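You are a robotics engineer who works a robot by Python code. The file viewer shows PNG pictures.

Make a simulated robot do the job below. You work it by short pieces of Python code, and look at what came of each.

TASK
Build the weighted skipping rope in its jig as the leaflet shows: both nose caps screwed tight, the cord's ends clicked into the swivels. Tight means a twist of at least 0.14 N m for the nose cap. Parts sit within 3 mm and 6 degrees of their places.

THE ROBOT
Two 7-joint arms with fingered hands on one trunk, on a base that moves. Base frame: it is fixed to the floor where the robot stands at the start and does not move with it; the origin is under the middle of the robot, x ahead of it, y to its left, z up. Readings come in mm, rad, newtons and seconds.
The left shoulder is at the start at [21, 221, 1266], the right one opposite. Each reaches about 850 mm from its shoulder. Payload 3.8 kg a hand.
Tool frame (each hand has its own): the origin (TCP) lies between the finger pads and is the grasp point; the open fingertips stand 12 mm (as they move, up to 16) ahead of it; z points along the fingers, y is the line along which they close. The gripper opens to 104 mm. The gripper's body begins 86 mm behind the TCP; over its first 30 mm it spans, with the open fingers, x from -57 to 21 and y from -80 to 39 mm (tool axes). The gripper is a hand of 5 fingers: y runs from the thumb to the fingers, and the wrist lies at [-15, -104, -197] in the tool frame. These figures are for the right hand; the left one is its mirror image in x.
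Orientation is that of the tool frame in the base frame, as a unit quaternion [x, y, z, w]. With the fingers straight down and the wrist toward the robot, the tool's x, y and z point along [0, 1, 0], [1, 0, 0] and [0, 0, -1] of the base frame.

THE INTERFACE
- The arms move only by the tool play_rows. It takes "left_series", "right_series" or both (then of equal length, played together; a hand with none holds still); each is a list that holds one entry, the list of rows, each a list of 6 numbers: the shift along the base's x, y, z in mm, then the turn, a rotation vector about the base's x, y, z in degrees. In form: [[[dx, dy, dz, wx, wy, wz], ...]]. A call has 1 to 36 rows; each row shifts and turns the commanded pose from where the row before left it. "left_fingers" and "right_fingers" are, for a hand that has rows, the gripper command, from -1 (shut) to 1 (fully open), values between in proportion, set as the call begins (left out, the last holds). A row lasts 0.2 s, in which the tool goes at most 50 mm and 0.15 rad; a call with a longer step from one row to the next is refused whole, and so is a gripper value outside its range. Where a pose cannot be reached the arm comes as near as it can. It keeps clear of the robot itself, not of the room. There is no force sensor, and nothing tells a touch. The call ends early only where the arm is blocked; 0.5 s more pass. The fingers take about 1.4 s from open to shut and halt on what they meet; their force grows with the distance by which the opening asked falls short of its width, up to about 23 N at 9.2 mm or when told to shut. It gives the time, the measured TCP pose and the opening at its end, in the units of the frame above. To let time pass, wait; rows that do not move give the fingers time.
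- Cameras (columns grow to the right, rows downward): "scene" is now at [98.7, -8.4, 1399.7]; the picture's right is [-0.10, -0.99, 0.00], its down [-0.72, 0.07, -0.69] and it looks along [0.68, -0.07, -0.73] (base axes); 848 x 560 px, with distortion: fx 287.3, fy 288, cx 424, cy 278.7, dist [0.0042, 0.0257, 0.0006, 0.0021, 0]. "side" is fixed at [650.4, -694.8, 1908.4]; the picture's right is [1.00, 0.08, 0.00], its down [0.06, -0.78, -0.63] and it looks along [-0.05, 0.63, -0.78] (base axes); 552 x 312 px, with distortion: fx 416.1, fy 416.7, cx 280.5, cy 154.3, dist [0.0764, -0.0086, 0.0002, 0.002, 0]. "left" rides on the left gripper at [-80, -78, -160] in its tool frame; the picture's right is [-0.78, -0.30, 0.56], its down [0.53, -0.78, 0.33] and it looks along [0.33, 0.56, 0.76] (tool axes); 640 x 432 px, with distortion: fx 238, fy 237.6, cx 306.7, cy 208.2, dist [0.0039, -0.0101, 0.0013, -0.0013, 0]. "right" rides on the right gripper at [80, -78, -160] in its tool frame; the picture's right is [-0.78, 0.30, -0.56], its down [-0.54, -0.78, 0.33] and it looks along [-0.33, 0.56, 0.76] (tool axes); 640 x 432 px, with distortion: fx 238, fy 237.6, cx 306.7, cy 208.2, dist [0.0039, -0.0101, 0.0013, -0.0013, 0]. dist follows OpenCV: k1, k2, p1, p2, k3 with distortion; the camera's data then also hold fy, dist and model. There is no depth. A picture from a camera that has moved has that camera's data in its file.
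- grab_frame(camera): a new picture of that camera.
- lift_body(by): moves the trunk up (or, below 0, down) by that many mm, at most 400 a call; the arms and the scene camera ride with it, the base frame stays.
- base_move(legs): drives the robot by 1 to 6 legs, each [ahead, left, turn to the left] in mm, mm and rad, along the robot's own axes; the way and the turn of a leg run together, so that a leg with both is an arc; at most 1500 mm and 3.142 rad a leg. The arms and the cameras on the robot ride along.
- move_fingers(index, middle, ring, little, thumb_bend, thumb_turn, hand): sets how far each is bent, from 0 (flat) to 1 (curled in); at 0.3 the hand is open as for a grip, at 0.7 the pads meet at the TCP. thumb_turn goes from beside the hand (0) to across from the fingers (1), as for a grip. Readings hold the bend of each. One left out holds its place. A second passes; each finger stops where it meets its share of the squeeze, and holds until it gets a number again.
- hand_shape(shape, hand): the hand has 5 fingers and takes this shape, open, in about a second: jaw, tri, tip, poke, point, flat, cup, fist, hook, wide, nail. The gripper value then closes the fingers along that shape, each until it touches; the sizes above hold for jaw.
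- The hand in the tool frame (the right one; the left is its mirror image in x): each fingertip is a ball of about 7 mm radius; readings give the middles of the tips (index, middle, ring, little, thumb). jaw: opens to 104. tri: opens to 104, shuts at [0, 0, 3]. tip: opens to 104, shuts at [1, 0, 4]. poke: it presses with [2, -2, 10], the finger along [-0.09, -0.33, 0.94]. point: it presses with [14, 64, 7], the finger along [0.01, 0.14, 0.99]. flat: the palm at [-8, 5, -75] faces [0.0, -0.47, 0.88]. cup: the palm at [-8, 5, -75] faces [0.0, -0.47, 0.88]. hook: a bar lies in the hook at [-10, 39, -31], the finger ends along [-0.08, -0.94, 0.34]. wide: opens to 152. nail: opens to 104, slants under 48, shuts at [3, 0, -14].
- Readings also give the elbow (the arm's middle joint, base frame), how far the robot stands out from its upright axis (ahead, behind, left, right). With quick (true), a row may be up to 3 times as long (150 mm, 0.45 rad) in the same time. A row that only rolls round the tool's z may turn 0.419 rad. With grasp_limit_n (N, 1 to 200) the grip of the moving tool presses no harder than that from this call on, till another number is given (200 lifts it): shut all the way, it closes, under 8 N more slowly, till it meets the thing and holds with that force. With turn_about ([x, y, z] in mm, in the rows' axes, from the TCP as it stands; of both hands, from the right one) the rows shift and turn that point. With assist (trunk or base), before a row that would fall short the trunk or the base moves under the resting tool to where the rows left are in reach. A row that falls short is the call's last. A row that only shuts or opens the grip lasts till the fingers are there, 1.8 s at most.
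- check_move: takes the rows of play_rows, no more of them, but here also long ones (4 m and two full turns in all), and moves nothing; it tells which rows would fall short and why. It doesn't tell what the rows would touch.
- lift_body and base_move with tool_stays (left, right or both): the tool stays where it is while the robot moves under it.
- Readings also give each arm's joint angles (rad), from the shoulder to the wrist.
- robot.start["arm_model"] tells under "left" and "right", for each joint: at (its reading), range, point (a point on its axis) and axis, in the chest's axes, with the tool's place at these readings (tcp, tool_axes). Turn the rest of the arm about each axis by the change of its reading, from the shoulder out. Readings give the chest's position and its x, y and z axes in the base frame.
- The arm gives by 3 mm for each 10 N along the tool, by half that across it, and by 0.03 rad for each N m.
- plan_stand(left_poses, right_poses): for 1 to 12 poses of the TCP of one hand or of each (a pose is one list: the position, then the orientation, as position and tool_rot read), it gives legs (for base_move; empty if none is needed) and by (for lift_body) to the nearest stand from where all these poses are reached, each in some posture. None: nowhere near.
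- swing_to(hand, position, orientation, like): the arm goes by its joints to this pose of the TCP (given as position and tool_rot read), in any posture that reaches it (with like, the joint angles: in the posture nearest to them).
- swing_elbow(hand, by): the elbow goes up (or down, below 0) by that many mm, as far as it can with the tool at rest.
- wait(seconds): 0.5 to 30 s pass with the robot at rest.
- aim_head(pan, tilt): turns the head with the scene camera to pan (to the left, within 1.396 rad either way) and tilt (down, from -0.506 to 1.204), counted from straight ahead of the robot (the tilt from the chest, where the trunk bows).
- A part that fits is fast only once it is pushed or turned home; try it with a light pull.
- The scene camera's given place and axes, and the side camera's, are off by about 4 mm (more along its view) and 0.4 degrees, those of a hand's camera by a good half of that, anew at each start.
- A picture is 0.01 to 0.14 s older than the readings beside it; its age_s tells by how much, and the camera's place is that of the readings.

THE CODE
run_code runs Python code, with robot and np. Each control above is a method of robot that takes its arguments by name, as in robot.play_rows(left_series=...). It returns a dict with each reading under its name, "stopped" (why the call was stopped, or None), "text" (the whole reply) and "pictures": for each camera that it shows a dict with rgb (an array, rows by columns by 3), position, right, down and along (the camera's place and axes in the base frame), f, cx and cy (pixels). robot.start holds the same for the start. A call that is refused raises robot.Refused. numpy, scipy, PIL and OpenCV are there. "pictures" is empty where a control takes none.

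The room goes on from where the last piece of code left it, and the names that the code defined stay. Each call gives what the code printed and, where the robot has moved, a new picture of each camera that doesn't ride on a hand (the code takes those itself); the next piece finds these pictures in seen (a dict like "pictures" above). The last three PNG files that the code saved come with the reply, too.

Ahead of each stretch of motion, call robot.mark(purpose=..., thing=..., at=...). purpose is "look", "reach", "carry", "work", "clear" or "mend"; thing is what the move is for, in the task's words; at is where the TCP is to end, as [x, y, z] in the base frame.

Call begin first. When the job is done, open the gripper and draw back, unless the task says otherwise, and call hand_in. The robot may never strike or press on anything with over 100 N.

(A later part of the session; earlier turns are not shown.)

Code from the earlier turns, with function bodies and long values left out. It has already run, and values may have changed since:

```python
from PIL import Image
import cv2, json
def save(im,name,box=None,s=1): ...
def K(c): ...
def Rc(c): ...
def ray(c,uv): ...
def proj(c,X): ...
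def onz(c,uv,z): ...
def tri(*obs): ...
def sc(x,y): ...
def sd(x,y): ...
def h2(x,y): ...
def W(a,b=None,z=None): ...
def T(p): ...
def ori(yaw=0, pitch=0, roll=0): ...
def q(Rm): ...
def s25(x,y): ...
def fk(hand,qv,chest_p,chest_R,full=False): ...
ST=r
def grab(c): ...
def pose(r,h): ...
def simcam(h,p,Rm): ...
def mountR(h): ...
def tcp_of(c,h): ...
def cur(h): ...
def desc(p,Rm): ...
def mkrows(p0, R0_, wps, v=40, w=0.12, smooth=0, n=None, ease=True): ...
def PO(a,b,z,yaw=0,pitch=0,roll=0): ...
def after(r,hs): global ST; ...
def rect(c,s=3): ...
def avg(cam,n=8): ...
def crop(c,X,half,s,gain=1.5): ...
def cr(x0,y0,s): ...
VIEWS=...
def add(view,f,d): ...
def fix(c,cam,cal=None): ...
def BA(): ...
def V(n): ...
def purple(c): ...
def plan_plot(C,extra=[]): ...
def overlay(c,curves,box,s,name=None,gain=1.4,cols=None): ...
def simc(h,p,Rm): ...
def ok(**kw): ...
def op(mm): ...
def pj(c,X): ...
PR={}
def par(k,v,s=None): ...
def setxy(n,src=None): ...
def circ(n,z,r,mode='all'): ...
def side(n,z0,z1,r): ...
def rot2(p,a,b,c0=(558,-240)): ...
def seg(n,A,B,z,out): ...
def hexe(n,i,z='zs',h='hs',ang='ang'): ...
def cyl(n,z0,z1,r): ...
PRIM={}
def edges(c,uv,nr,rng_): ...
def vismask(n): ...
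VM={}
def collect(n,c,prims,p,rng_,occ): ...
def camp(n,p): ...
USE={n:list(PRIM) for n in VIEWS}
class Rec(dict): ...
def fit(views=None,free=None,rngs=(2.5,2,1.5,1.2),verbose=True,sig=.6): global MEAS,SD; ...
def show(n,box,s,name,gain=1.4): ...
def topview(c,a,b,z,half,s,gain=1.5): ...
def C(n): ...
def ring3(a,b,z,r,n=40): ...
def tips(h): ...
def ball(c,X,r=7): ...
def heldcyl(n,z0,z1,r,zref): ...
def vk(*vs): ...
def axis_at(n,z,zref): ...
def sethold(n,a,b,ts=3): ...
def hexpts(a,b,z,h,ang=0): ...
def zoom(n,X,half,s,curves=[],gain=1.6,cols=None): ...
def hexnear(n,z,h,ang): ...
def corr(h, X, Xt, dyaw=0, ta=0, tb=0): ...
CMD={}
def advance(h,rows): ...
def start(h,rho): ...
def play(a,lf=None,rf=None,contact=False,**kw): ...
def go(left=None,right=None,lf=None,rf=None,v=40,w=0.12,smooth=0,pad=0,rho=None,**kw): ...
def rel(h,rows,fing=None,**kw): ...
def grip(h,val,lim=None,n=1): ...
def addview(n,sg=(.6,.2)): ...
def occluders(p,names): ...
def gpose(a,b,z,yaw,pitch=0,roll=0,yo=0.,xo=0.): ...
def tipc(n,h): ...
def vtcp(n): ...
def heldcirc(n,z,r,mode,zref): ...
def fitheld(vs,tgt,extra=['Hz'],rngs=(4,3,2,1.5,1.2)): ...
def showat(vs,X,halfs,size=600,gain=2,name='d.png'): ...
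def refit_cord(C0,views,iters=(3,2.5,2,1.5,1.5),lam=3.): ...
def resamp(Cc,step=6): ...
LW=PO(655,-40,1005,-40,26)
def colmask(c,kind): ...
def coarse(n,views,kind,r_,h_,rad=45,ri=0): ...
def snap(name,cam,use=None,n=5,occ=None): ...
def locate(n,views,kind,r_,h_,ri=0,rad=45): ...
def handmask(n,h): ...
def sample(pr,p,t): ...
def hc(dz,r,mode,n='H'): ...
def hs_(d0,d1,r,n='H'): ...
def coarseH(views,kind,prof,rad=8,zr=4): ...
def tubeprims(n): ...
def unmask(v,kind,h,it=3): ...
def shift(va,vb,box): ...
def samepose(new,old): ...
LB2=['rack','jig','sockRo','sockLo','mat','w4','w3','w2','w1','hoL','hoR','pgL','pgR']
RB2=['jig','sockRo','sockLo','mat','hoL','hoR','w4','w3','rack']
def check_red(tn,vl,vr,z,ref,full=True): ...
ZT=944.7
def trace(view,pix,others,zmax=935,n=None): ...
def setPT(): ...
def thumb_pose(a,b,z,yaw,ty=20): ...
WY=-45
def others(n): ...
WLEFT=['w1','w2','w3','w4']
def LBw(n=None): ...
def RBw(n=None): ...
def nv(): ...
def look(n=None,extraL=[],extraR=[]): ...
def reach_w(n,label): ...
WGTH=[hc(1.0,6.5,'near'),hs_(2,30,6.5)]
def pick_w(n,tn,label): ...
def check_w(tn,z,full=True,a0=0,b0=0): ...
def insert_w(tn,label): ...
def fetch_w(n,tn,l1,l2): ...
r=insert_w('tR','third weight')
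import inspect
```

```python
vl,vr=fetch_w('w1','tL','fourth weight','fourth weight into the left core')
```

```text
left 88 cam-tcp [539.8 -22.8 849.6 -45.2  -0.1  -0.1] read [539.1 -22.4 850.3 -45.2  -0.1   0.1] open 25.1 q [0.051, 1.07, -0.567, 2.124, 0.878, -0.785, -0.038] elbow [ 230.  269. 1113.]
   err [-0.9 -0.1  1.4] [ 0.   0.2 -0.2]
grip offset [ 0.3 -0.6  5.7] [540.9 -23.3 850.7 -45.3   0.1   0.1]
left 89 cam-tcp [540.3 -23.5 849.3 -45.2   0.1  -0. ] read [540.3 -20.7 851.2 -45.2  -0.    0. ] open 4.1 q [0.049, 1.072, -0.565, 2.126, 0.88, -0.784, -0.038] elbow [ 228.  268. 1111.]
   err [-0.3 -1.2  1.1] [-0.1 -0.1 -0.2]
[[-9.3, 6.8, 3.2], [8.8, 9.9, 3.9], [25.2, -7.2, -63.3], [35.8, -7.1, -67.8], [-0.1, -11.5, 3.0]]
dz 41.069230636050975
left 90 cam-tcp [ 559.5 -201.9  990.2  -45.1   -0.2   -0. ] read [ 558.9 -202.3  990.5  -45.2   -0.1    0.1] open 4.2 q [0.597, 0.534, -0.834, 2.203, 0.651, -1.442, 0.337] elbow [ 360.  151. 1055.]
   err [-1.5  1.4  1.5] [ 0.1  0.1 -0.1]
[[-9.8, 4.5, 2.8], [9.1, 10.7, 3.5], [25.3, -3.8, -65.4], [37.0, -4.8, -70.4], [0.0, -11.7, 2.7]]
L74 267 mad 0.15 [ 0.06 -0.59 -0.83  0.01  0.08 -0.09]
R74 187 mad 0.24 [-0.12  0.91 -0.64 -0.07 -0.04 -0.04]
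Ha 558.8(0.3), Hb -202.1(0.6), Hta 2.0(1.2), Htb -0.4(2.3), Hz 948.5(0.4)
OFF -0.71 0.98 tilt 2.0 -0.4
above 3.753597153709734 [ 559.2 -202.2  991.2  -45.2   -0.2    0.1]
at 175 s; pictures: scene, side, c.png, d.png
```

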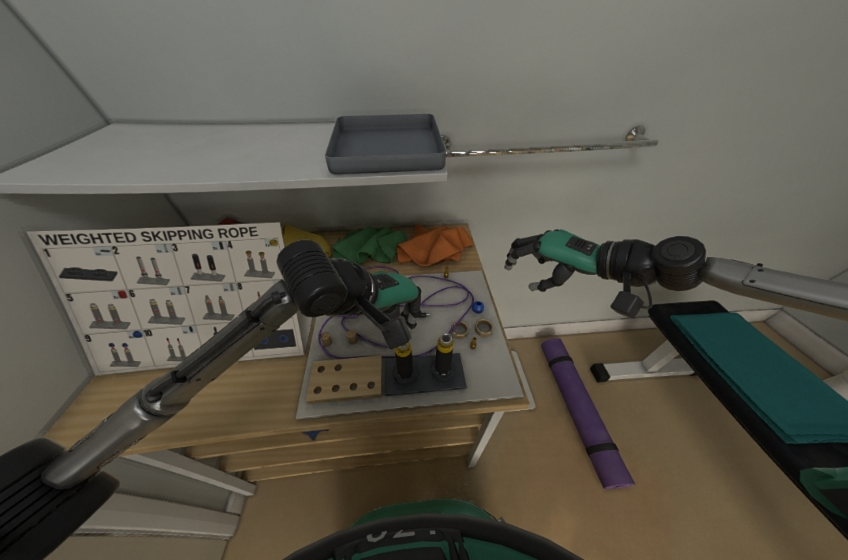

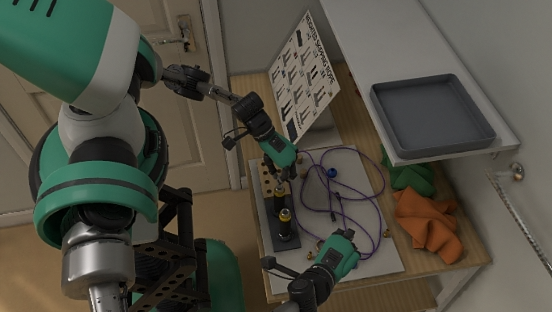

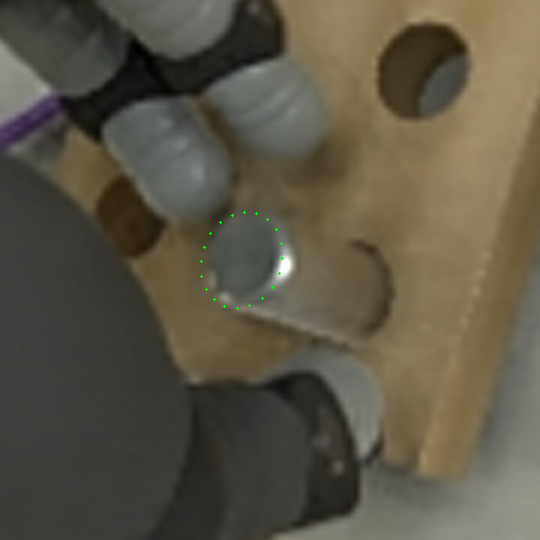

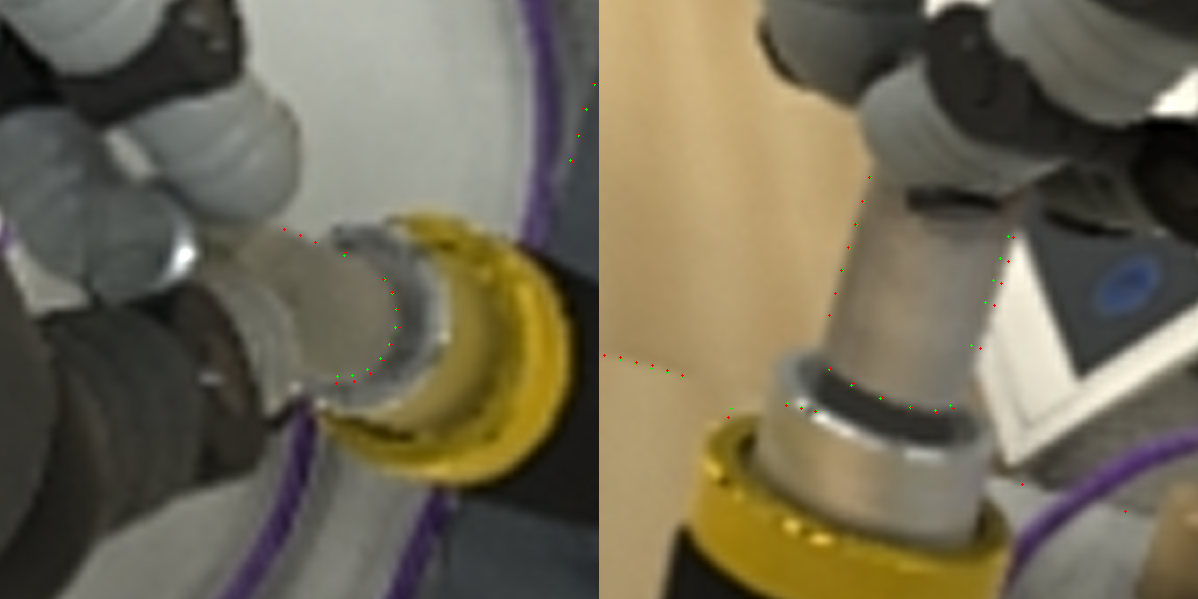

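```python
r=insert_w('tL','fourth weight');print(r)
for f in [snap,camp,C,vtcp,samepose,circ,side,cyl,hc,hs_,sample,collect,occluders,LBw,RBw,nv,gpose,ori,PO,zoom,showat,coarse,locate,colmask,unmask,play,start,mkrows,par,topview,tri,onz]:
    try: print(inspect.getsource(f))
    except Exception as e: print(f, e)
print(LB2,RB2,list(PRIM));print(WGTH)
```

```text
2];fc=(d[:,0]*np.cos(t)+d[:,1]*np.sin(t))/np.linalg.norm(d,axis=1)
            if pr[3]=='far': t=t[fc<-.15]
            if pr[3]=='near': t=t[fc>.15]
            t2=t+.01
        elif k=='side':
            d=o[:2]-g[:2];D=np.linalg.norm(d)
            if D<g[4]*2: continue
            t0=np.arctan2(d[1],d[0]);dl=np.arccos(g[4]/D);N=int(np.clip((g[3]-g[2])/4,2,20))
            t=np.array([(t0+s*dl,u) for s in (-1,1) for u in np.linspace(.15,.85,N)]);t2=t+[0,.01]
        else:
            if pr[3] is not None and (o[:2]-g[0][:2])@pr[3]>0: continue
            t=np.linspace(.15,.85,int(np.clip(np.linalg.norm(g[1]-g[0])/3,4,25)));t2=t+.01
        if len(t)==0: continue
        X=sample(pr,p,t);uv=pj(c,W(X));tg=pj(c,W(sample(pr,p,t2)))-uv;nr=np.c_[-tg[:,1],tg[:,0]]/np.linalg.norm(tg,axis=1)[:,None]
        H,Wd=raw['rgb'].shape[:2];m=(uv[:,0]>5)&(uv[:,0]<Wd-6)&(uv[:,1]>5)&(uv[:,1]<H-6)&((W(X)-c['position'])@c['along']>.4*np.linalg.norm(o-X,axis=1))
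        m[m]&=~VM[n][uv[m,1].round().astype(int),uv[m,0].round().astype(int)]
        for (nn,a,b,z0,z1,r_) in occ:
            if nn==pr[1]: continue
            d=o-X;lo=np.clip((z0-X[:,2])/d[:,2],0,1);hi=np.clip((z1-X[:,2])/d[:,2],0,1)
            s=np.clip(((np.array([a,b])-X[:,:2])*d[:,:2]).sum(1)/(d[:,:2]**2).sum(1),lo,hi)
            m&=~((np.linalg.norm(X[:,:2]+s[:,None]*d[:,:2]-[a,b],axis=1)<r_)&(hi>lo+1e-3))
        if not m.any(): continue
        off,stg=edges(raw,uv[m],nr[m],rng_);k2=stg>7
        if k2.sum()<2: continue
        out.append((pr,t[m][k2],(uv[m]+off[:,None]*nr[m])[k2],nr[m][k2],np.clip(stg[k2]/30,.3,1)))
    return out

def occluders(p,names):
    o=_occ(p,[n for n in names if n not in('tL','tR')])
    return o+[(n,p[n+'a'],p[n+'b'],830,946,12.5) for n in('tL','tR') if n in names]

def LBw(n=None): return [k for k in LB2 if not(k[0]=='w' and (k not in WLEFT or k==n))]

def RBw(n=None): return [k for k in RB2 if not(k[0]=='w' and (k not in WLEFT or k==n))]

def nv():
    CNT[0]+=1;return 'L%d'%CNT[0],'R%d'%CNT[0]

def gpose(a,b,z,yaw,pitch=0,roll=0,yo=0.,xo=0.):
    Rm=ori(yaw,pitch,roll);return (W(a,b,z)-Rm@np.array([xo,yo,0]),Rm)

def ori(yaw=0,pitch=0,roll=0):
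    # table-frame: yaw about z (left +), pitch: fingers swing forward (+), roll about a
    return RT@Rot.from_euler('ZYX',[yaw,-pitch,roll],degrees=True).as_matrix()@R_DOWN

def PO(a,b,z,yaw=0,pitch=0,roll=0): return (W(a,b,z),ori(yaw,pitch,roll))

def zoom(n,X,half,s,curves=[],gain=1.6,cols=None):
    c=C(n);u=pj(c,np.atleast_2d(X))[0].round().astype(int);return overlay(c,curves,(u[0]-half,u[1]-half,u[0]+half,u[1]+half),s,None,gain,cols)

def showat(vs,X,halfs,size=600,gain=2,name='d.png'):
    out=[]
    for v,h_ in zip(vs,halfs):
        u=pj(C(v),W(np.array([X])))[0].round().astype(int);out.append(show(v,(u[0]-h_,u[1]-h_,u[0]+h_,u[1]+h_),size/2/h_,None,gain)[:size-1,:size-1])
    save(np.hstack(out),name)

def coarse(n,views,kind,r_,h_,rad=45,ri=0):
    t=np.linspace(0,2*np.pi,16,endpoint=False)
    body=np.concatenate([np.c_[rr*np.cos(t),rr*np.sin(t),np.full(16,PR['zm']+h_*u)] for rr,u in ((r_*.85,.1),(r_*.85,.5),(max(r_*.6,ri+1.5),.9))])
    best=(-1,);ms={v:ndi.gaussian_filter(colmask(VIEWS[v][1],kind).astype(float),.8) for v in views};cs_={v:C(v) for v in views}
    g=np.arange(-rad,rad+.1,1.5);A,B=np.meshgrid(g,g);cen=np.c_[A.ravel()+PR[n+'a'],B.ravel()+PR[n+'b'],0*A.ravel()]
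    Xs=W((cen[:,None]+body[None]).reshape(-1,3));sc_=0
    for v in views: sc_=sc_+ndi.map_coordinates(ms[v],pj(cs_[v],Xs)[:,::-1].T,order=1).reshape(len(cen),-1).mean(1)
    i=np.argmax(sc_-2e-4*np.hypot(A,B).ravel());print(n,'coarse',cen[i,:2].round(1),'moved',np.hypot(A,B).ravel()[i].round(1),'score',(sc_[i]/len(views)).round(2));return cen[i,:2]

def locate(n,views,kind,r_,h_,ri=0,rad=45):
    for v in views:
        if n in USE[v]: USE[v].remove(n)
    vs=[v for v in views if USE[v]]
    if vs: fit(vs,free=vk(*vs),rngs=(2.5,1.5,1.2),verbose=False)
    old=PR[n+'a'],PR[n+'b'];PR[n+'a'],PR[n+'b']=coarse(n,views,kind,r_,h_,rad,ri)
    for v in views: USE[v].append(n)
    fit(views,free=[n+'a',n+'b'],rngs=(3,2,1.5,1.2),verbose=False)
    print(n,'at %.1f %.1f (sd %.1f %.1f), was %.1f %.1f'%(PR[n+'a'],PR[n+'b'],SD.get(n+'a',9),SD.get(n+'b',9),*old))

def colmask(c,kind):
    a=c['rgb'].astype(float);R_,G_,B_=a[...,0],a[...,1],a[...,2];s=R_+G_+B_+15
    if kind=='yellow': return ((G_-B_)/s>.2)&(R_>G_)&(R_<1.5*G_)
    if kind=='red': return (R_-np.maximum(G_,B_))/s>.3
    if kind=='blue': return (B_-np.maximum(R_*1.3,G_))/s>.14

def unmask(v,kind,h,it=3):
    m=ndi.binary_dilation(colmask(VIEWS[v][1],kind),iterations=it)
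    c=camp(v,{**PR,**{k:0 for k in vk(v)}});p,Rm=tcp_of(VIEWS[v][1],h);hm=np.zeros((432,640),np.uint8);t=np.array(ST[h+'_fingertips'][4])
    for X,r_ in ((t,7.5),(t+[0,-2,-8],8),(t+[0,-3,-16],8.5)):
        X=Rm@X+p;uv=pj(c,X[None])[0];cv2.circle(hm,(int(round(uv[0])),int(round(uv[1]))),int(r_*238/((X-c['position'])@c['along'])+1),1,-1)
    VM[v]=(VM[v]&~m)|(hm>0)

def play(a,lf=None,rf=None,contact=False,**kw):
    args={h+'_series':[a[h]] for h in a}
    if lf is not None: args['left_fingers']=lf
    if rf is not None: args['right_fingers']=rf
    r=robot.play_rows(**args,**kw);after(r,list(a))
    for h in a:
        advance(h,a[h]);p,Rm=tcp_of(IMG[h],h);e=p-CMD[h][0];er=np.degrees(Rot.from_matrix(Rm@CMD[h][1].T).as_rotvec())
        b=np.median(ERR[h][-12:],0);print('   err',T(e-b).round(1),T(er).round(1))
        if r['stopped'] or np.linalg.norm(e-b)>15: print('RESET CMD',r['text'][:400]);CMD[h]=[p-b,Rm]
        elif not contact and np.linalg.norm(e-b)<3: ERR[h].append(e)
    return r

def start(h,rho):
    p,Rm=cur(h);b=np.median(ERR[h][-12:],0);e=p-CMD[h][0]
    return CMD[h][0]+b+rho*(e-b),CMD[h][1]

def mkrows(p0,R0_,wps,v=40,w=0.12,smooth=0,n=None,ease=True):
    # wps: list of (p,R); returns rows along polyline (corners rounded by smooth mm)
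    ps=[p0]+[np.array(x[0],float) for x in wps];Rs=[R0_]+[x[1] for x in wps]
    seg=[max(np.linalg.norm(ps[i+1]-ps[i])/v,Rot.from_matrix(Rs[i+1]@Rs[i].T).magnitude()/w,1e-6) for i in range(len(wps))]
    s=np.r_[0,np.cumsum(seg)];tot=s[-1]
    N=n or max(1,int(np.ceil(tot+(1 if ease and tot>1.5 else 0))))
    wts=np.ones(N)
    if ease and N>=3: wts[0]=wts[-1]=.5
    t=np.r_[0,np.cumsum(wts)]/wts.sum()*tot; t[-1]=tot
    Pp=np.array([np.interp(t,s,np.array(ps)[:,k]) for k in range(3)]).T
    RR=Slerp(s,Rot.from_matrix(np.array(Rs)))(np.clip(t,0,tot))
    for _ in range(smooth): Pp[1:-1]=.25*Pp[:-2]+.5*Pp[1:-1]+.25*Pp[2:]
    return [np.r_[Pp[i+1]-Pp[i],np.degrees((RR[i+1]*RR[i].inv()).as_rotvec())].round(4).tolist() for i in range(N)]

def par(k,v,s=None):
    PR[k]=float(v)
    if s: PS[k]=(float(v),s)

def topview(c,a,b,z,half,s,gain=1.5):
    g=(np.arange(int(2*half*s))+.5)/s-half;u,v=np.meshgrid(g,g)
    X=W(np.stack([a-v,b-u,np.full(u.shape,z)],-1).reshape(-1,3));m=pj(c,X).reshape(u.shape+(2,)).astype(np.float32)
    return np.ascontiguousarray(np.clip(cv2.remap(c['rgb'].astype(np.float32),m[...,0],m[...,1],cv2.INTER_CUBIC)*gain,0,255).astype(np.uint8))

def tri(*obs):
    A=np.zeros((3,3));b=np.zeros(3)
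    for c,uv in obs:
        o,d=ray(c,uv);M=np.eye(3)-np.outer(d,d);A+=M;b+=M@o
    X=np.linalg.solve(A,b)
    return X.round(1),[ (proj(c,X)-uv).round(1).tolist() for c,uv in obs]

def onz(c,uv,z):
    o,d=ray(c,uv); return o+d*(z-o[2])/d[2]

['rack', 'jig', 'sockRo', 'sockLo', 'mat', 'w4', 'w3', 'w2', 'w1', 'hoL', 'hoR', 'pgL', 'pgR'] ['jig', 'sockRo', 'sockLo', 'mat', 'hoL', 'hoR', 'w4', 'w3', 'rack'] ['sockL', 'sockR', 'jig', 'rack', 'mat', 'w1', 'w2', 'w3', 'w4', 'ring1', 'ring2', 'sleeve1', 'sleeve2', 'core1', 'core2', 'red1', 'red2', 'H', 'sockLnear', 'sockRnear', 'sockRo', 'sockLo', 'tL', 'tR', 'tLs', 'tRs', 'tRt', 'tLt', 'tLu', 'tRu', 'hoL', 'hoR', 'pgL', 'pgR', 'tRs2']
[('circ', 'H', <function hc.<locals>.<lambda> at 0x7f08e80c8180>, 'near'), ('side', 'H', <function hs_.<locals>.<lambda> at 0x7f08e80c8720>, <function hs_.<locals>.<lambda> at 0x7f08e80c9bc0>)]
at 176 s; pictures: scene, side, d.png
```

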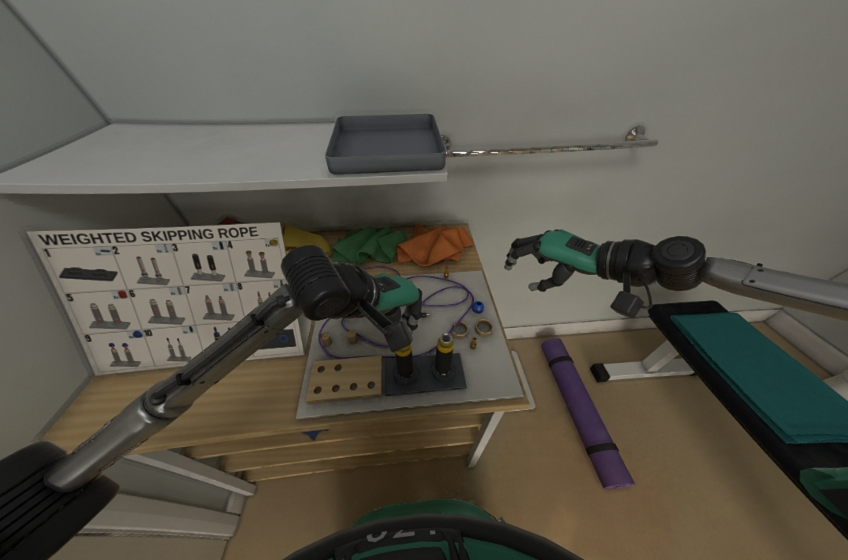

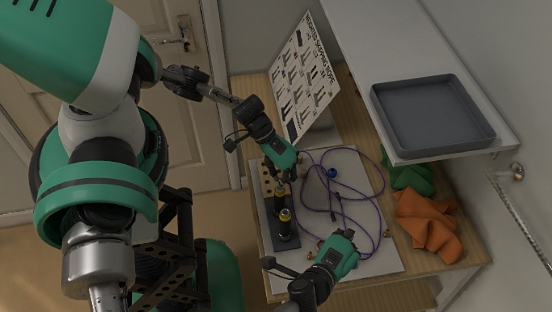

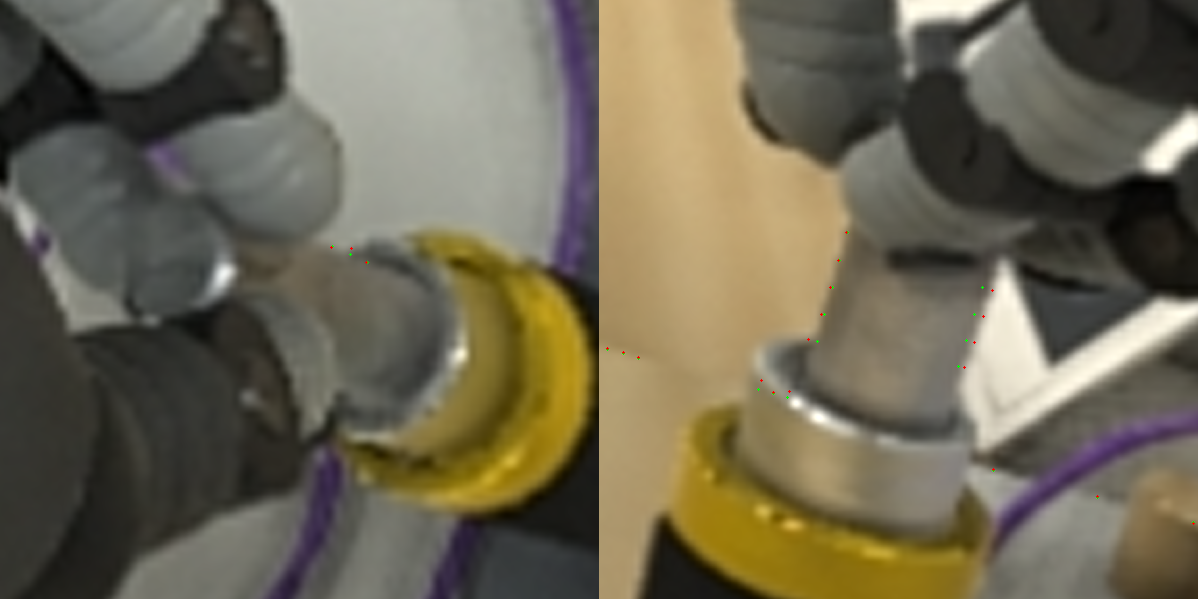

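```python
print(r, PR['Ha']-PR['tLa'],PR['Hb']-PR['tLb'],PR['Hta'],PR['Htb'])
for v in ['L74','L75']: print(v,desc(*vtcp(v)))
print(desc(*CMD['left']),desc(*cur('left')),ST['left_opening'],ST['left_fingertips'])
```

```text
False 1.1319331003212483 -1.3912898198747996 0.9745869404162297 0.05453908877710881
L74 [ 559.2 -202.2  991.2  -45.2   -0.2    0.1]
L75 [ 561.  -204.3  983.   -45.1   -0.     0.2]
[ 561.5 -204.8  980.4  -45.     0.     0. ] [ 561.3 -204.3  981.3  -45.1   -0.1    0. ] 4.2 [[-9.8, 4.5, 2.8], [9.4, 9.8, 4.2], [25.3, -3.8, -65.4], [37.0, -4.8, -70.4], [1.0, -11.7, 3.3]]
at 176 s; pictures: none, as the robot has not moved
```

```python
r=rel('left',[[-.6,.8,-5],[-.2,.2,-8],[0,0,-6]],contact=True)
print(desc(*cur('left')))
assert desc(*cur('left'))[2]<966
robot.mark(purpose='clear',thing='fourth weight',at=W(PR['tLa'],PR['tLb'],975).tolist())
r=grip('left',op(26));vl,vr=look()
X=W(PR['tLa'],PR['tLb'],944);save(np.hstack([zoom(vl,X,35,8,[],1.8),zoom(vr,X,35,8,[],1.8)]),'c.png')
save(VIEWS[vr][1]['rgb'],'d.png');save(VIEWS[vl][1]['rgb'],'e.png')
```

```text
left 92 cam-tcp [ 560.5 -203.9  963.8  -45.2   -0.    -0. ] read [ 560.7 -202.3  964.1  -45.2    0.1   -0.1] open 4.2 q [0.552, 0.545, -0.862, 2.169, 0.607, -1.37, 0.321] elbow [ 346.  155. 1049.]
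   err [-0.3 -0.8  2.2] [ 0.   0.  -0.2]
[ 560.5 -203.9  963.8  -45.2   -0.    -0. ]
left 93 cam-tcp [ 560.6 -203.7  964.   -45.2   -0.    -0. ] read [ 560.9 -202.2  964.1  -45.2    0.1   -0.1] open 25.6 q [0.552, 0.546, -0.862, 2.169, 0.607, -1.37, 0.321] elbow [ 346.  155. 1049.]
   err [-0.2 -0.6  2.4] [ 0.   0.  -0.2]
[[-7.9, 20.0, 4.1], [7.2, 20.1, 3.4], [24.8, -6.1, -57.0], [35.9, -8.0, -62.0], [0.0, -20.7, 2.9]]
at 178 s; pictures: scene, side, c.png, d.png, e.png
```

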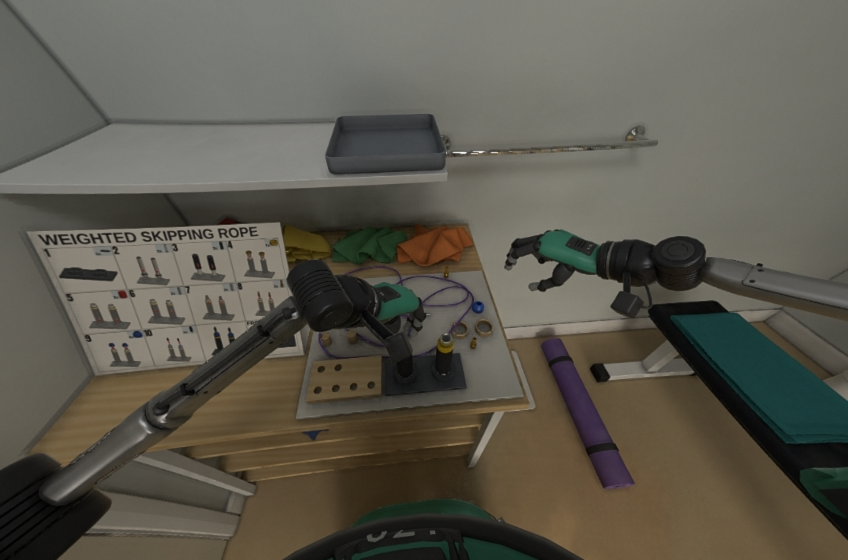

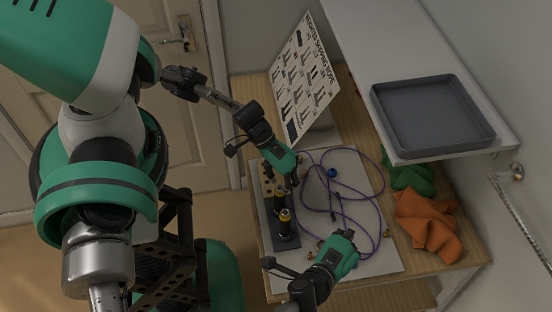

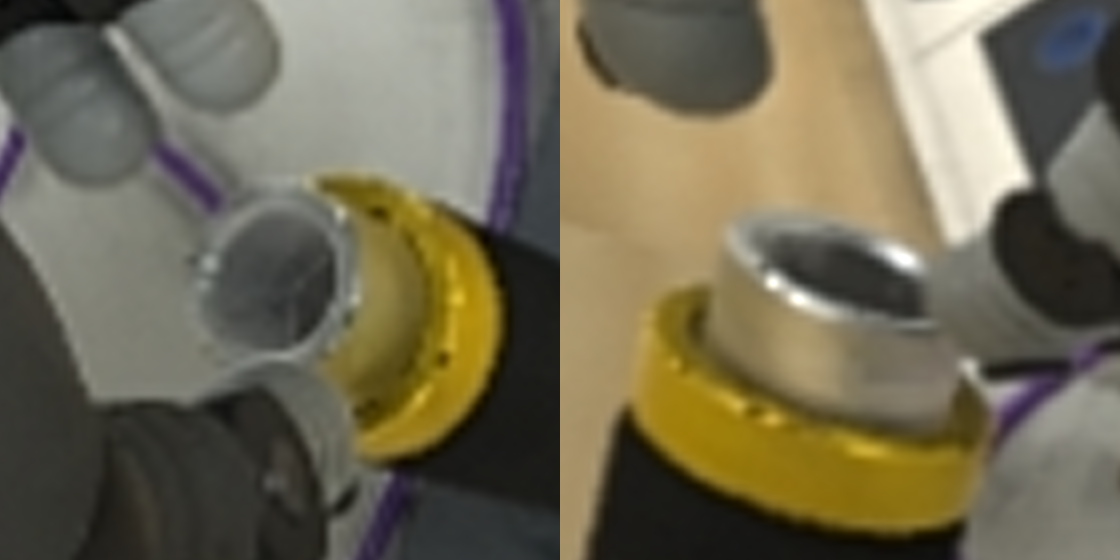

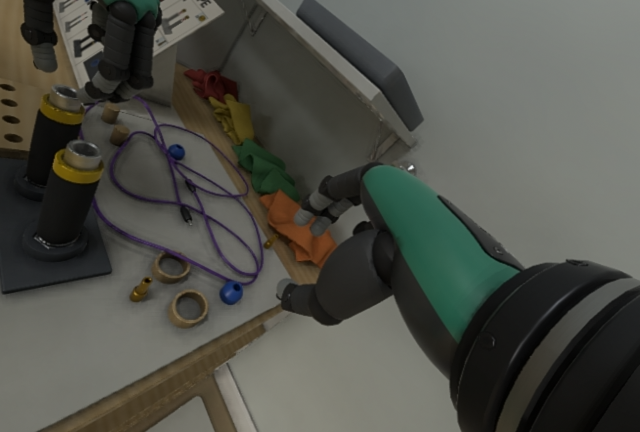

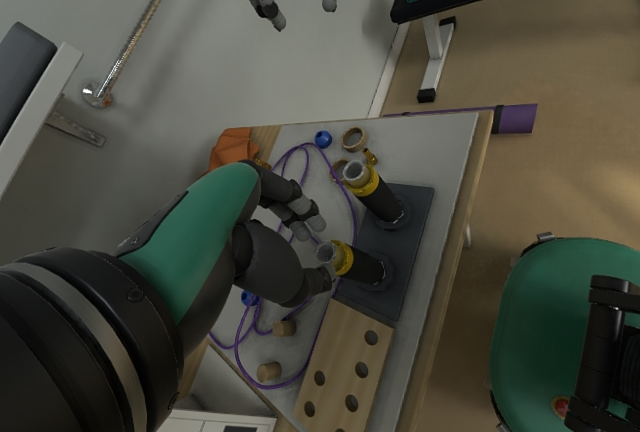

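```python
def best(X,n=12,after=0):
    out=[]
    for i,v in enumerate(VIEWS):
        if i<after or VIEWS[v][0] not in('left','right'): continue
        c=C(v);d=W(X)-c['position'];z=d@c['along']
        if z<50 or z/np.linalg.norm(d)<.55: continue
        u=pj(c,W(np.array([X])))[0]
        if not(15<u[0]<625 and 15<u[1]<417): continue
        if v in VM and VM[v][int(u[1]),int(u[0])]: continue
        out.append((round(z),v,round(np.degrees(np.arcsin(-d[2]/np.linalg.norm(d))))))
    return sorted(out)[:n]
print(list(VIEWS))
b1=best([614,-361,826],24);b2=best([847,-334,826],24);print(b1);print(b2)
def tile(bs,X,mm=35,size=200,cols=6,gain=2):
    ims=[]
    for z,v,el in bs:
        h_=int(mm*238/z);im=zoom(v,W(X),h_,size/2/h_,[],gain);im=cv2.resize(np.ascontiguousarray(im),(size,size));cv2.putText(im,'%s %d'%(v,el),(3,14),0,.5,(255,0,0),1);ims.append(im)
    while len(ims)%cols: ims.append(0*ims[0])
    return np.vstack([np.hstack(ims[i:i+cols]) for i in range(0,len(ims),cols)])
save(tile(b1,[614,-361,826]),'c.png');save(tile(b2,[847,-334,826]),'d.png')
```

```text
['S0', 'S1', 'D0', 'L0', 'L1', 'L2', 'R0', 'R1', 'L3', 'R3', 'S3', 'R4', 'L4', 'R5', 'L5', 'R6', 'L6', 'S6', 'R7', 'L7', 'R8', 'L8', 'L9', 'R9', 'R10', 'L10', 'R11', 'L11', 'S11', 'R12', 'L12', 'R13', 'L13', 'R14', 'L14', 'S14', 'L15', 'R15', 'L16', 'L17', 'R17', 'S17', 'L18', 'R18', 'L19', 'R19', 'L20', 'R20', 'S20', 'D20', 'L21', 'R21', 'L22', 'R22', 'L23', 'R23', 'R24', 'R25', 'L25', 'R26', 'R25b', 'D26', 'R26b', 'R28', 'L28', 'R29', 'R30', 'R31', 'L31', 'R32', 'L32', 'L33', 'R33', 'R34', 'L34', 'R35', 'R36', 'L36', 'R37', 'L37', 'L38', 'R38', 'S38', 'D38', 'L39', 'L40', 'L41', 'R41', 'L42', 'R42', 'L43', 'R43', 'L44', 'R44', 'L45', 'R45', 'L46', 'R46', 'L47', 'R47', 'L48', 'R48', 'L49', 'L50', 'R50', 'L51',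 'R51', 'L52', 'R52', 'L61', 'R61', 'L62', 'R62', 'L63', 'R63', 'L64', 'R64', 'L65', 'R65', 'L66', 'R66', 'L67', 'R67', 'L68', 'R68', 'L69', 'R69', 'L70', 'R70', 'L71', 'R71', 'L72', 'R72', 'L73', 'R73', 'L74', 'R74', 'L75', 'R75', 'L76', 'R76']
[(230, 'R4', 76), (230, 'R5', 77), (233, 'R10', 71), (241, 'R26', 40), (243, 'R25b', 40), (244, 'R38', 61), (245, 'L20', 49), (255, 'R26b', 43), (258, 'R21', 59), (259, 'R19', 59), (259, 'R20', 59), (259, 'R22', 59), (259, 'R23', 59), (259, 'R24', 59), (260, 'R14', 59), (260, 'R15', 59), (260, 'R17', 59), (260, 'R18', 59), (261, 'R41', 59), (261, 'R42', 59), (261, 'R43', 59), (261, 'R44', 59), (261, 'R45', 59), (261, 'R46', 59)]
[(223, 'R35', 42), (372, 'R30', 21), (378, 'R5', 41), (379, 'R4', 41), (380, 'R26', 21), (382, 'R10', 40), (382, 'R29', 23), (383, 'L1', 44), (383, 'R25b', 21), (385, 'R25', 22), (391, 'R26b', 23), (391, 'R28', 23), (397, 'L20', 37), (423, 'R3', 46), (432, 'L15', 26), (433, 'L16', 26), (444, 'L65', 21), (448, 'L69', 20), (454, 'R38', 37), (455, 'L73', 19), (457, 'L61', 24), (460, 'R9', 31), (462, 'L14', 30), (466, 'R1', 53)]
at 178 s; pictures: c.png, d.png
```

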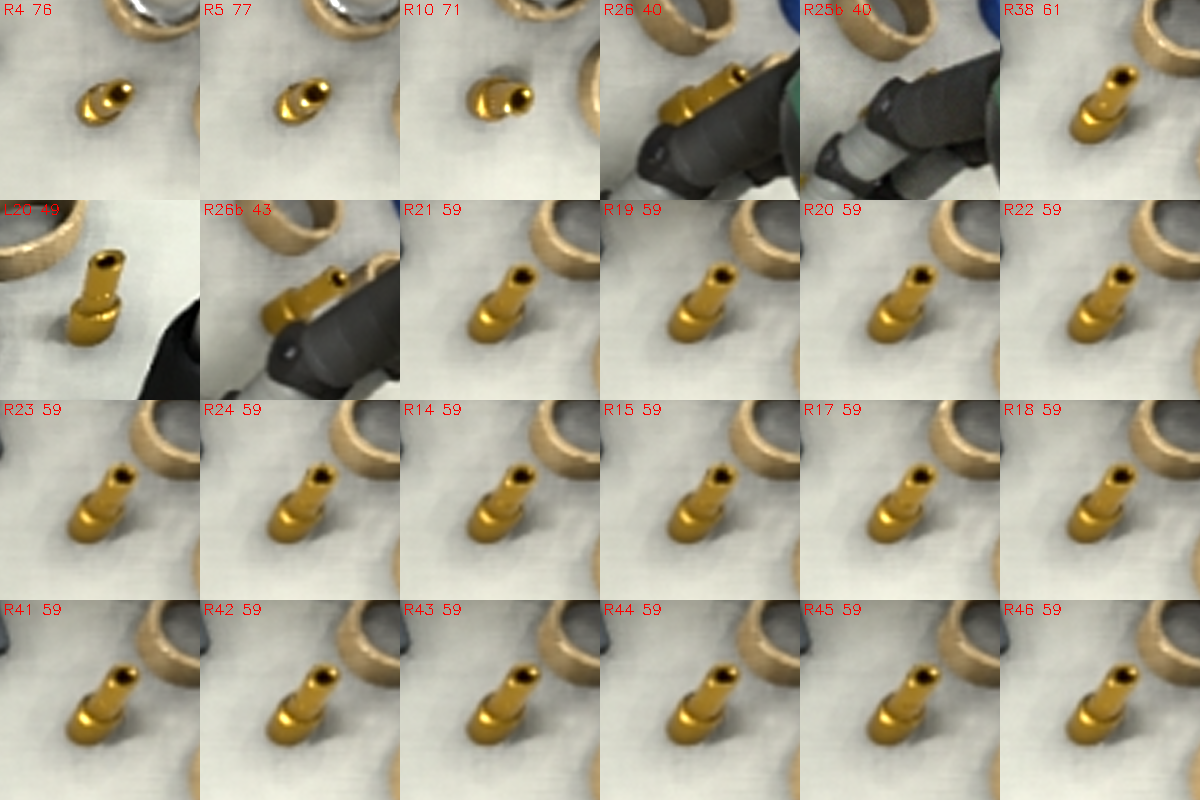

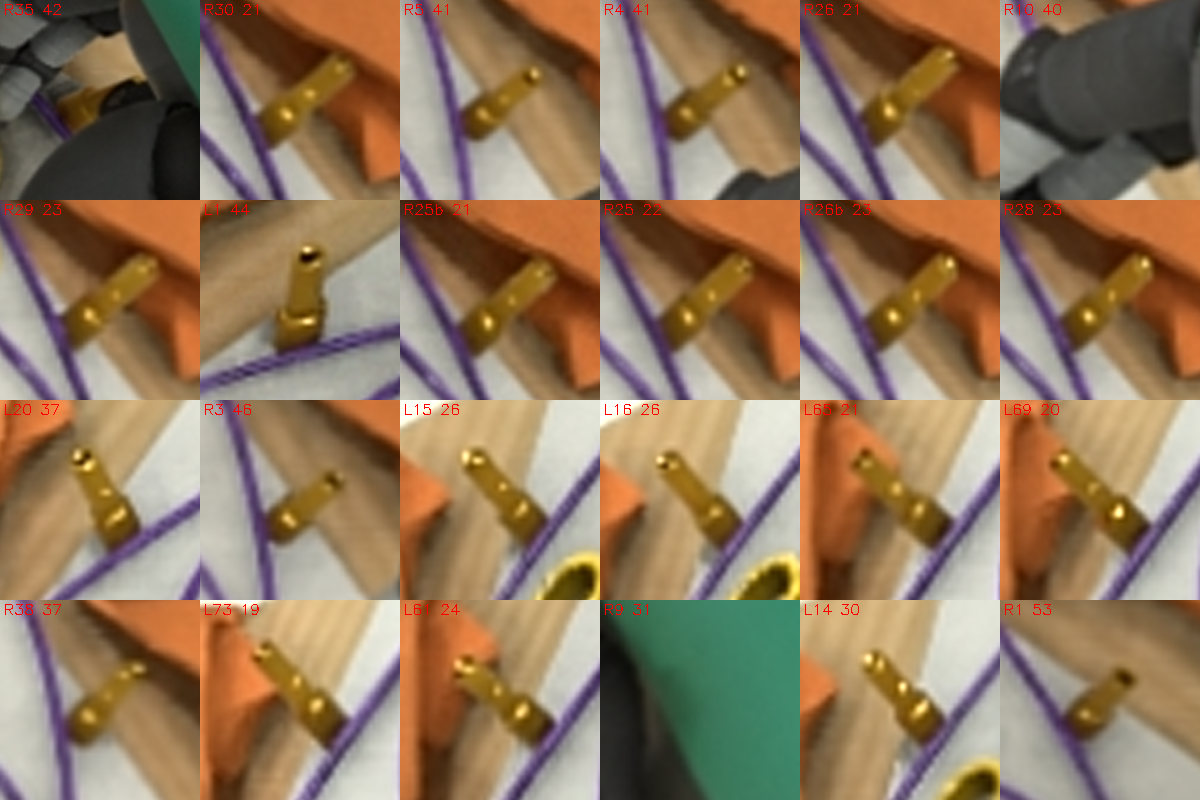

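```python
par('sw1a',614);par('sw1b',-361);par('sw2a',847);par('sw2b',-334)
par('szb',822.2,2);par('szt',844.2,2);par('srb',6.5,1);par('srn',4.5,1);par('szm',828,2)
for n in('sw1','sw2'):
    PRIM[n]=[circ(n,'zm','srb','near'),side(n,'zm','szb','srb'),side(n,'szm','szt','srn'),circ(n,'szt','srn','far')]
par('szm',824,.01)
vs1=['R4','R10','R38','L20','R21','R41','R76','L76'];vs2=['R30','R5','L1','R26','L20','R3','L15','L65','R38','R76']
for v in vs1: USE[v]=[k for k in USE[v] if k!='H']+['sw1']
for v in vs2: USE[v]=[k for k in USE[v] if k!='H']+['sw2']
PR0=dict(PR)
allv=sorted(set(vs1+vs2));keep={v:list(USE[v]) for v in allv}
for v in allv: USE[v]=[k for k in USE[v] if k[:2]=='sw']
fit(allv,free=['sw1a','sw1b','sw2a','sw2b','szb','szt','srb','srn'],rngs=(3,2,1.5,1.2))
ims=[]
for n,vs in(('sw1',vs1),('sw2',vs2)):
    for v in vs[:6]:
        X=W(PR[n+'a'],PR[n+'b'],827);z=(X-C(v)['position'])@C(v)['along'];h_=int(28*238/z);u=pj(C(v),X[None])[0].round().astype(int)
        im=zoom(v,X,h_,200/h_,[ring3(PR[n+'a'],PR[n+'b'],z_,r_,24) for z_,r_ in((PR['zm'],PR['srb']),(PR['szb'],PR['srb']),(PR['szt'],PR['srn']))],2)
        ims.append(cv2.resize(np.ascontiguousarray(im),(400,400)))
save(np.vstack([np.hstack(ims[i:i+3]) for i in(0,3)]),'c.png');save(np.vstack([np.hstack(ims[i:i+3]) for i in(6,9)]),'d.png')
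for v in allv: USE[v]=keep[v]
```

```text
L1 19 mad 0.16 [ 0.31 -0.26  0.6  -0.04  0.03 -0.02]
L15 18 mad 0.12 [-0.41 -1.54  0.15  0.01 -0.03 -0.06]
L20 43 mad 0.24 [-0.13 -0.06 -0.75  0.07  0.04  0.06]
L65 17 mad 0.36 [-0.44  0.16 -0.28  0.14  0.04 -0.03]
L76 22 mad 0.33 [ 0.05  0.06 -0.17  0.02  0.03 -0.03]
R10 26 mad 0.53 [0. 0. 0. 0. 0. 0.]
R21 26 mad 0.36 [-0.   -0.14  0.24  0.02 -0.01 -0.05]
R26 15 mad 0.71 [0. 0. 0. 0. 0. 0.]
R3 17 mad 0.13 [-0.75 -0.04  0.01  0.06  0.02 -0.  ]
R30 18 mad 0.48 [0. 0. 0. 0. 0. 0.]
R38 44 mad 0.31 [-0.28  0.61  0.07  0.02  0.02  0.  ]
R4 27 mad 0.31 [ 0.46  0.26  0.31 -0.06 -0.08 -0.01]
R41 26 mad 0.32 [-0.03  0.29 -0.44  0.01 -0.06 -0.04]
R5 18 mad 0.14 [0. 0. 0. 0. 0. 0.]
R76 45 mad 0.3 [-0.13  0.92 -0.62 -0.08 -0.04 -0.03]
srb 6.7(0.1), srn 4.6(0.1), sw1a 615.0(0.1), sw1b -361.9(0.1), sw2a 846.4(0.3), sw2b -334.3(0.2), szb 822.2(2.0), szt 841.7(0.3)
at 178 s; pictures: c.png, d.png
```

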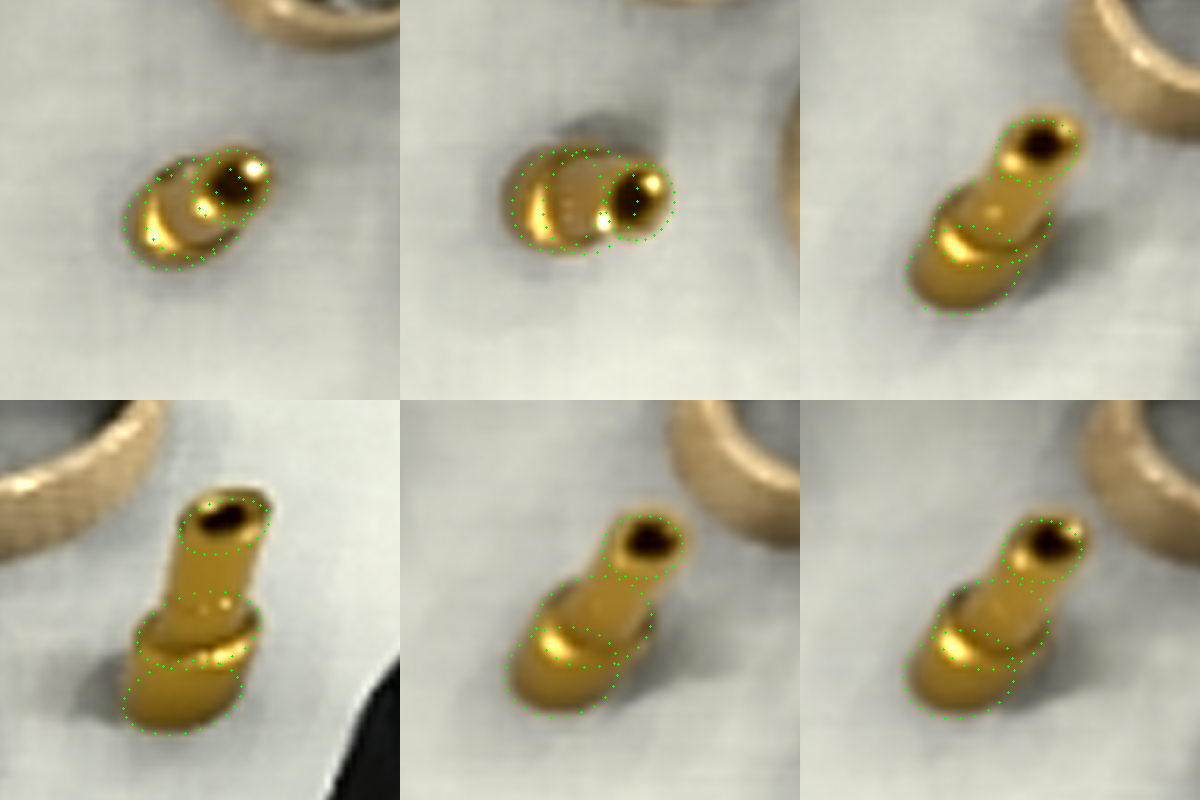

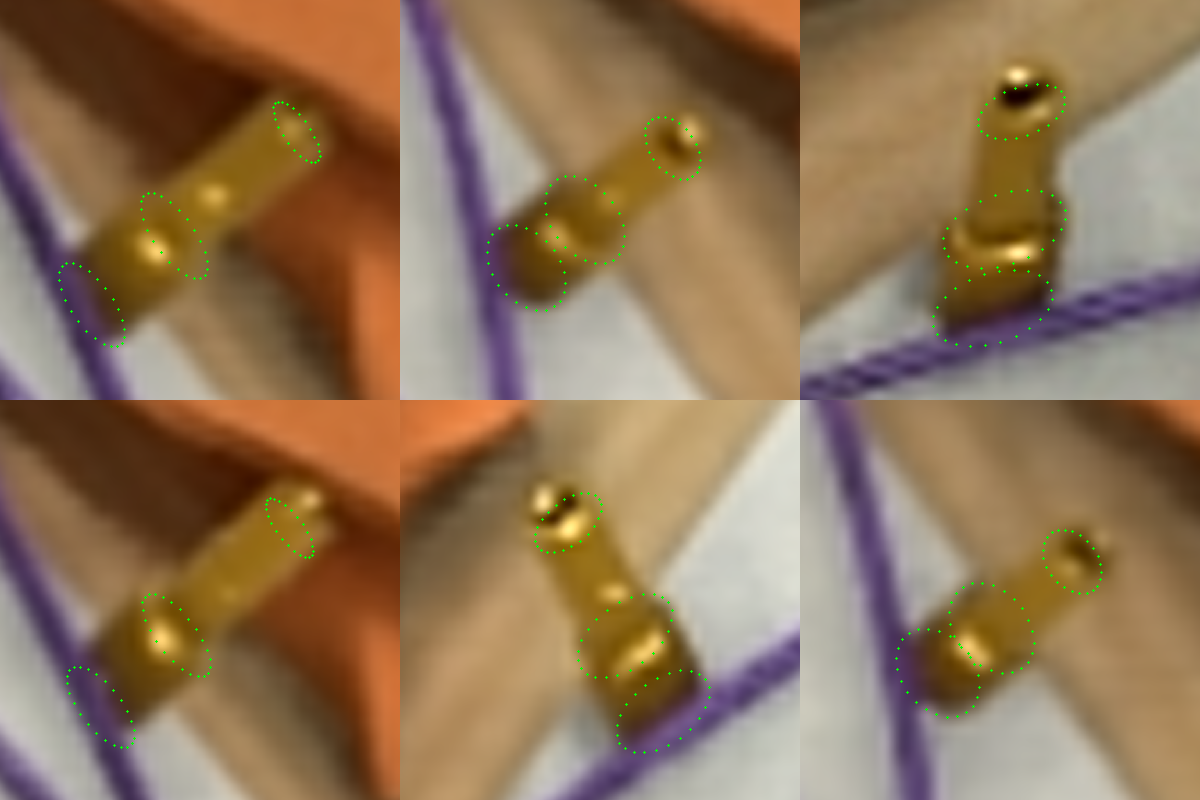

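```python
PR['szt']=844.0
SY=30
tg=gpose(PR['sw1a'],PR['sw1b'],841.5,SY,xo=.5)
pre=(tg[0]+[0,0,26],tg[1])
print(ok(left=[PO(562,-201,985,WY),PO(600,-130,1005,-43,10),LW],right=[PO(625,-385,920,33,6),pre,tg]))
robot.mark(purpose='reach',thing='brass swivel',at=tg[0].tolist())
r=robot.hand_shape(shape='tip',hand='right');print(r['right_fingertips'],r['right_opening'])
r=go(left=[PO(562,-201,985,WY),PO(600,-130,1005,-43,10),LW],right=[PO(625,-385,920,33,6),pre],rf=op(26),v=30)
print(r['right_fingertips'],r['right_opening'])
LB3=['rack','jig','sockRo','sockLo','mat','hoL','hoR','pgL','pgR'];RB3=['jig','sockRo','sockLo','mat','hoL','hoR','rack']
vl,vr=nv();snap(vl,'left',LB3+['tLt','tRt']);snap(vr,'right',RB3);fit([vl,vr],free=vk(vl,vr),rngs=(3,2,1.5,1.2));LREF=[vl]
USE[vr].append('sw1');USE[vl].append('sw1');fit([vl,vr],free=['sw1a','sw1b'],rngs=(2.5,1.5,1.2))
p,Rm=vtcp(vr);print(desc(p,Rm),Rm.T@(W(PR['sw1a'],PR['sw1b'],838)-p))
save(np.hstack([VIEWS[vl][1]['rgb'],VIEWS[vr][1]['rgb']]),'d.png')
save(zoom(vr,W(PR['sw1a'],PR['sw1b'],845),60,6,[ring3(PR['sw1a'],PR['sw1b'],z_,r_,24) for z_,r_ in((PR['zm'],PR['srb']),(PR['szb'],PR['srb']),(PR['szt'],PR['srn']))],1.8),'c.png')
```

```text
True
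[[0.4, 57.6, 2.0], [-9.5, -3.5, -44.9], [-26.0, -6.7, -55.3], [-36.0, -8.5, -62.1], [0.6, -59.0, 2.2]] 90.0
left 94 cam-tcp [ 654.4  -40.  1006.2  -40.2   26.2    0.1] read [ 653.9  -39.8 1006.3  -40.3   26.1    0.2] open 25.6 q [0.176, 1.054, -0.358, 2.124, 1.108, -0.579, -0.086] elbow [ 252.  269. 1114.]
right 95 cam-tcp [ 615.3 -363.6  868.3   30.     0.4   -0.1] read [ 616.  -364.5  870.8   30.     0.6   -0.1] open 24.1 q [1.031, 1.098, -1.525, 2.004, 0.705, -0.703, 0.686] elbow [ 333. -668. 1177.]
   err [-0.6 -0.   1.2] [-0.1 -0.2 -0.2]
   err [ 0.  -1.3  0.8] [ 0.1 -0.4  0. ]
[[-0.2, 20.3, 4.3], [-9.8, -4.3, -46.9], [-26.0, -6.7, -55.3], [-36.0, -8.5, -62.1], [-0.9, -20.7, 3.1]] 24.1
L77 283 mad 0.14 [ 0.06 -0.02  0.45  0.05 -0.06 -0.14]
R77 94 mad 0.25 [-0.09 -0.27 -0.24 -0.1   0.06  0.04]

L77 303 mad 0.16 [ 0.06 -0.02  0.45  0.05 -0.06 -0.14]
R77 127 mad 0.26 [-0.09 -0.27 -0.24 -0.1   0.06  0.04]
sw1a 615.2(0.2), sw1b -361.7(0.2)
[ 615.3 -363.   868.5   30.1    0.5   -0. ] [ 1.16534658  0.31992724 30.51513622]
at 183 s; pictures: scene, side, d.png, c.png
```

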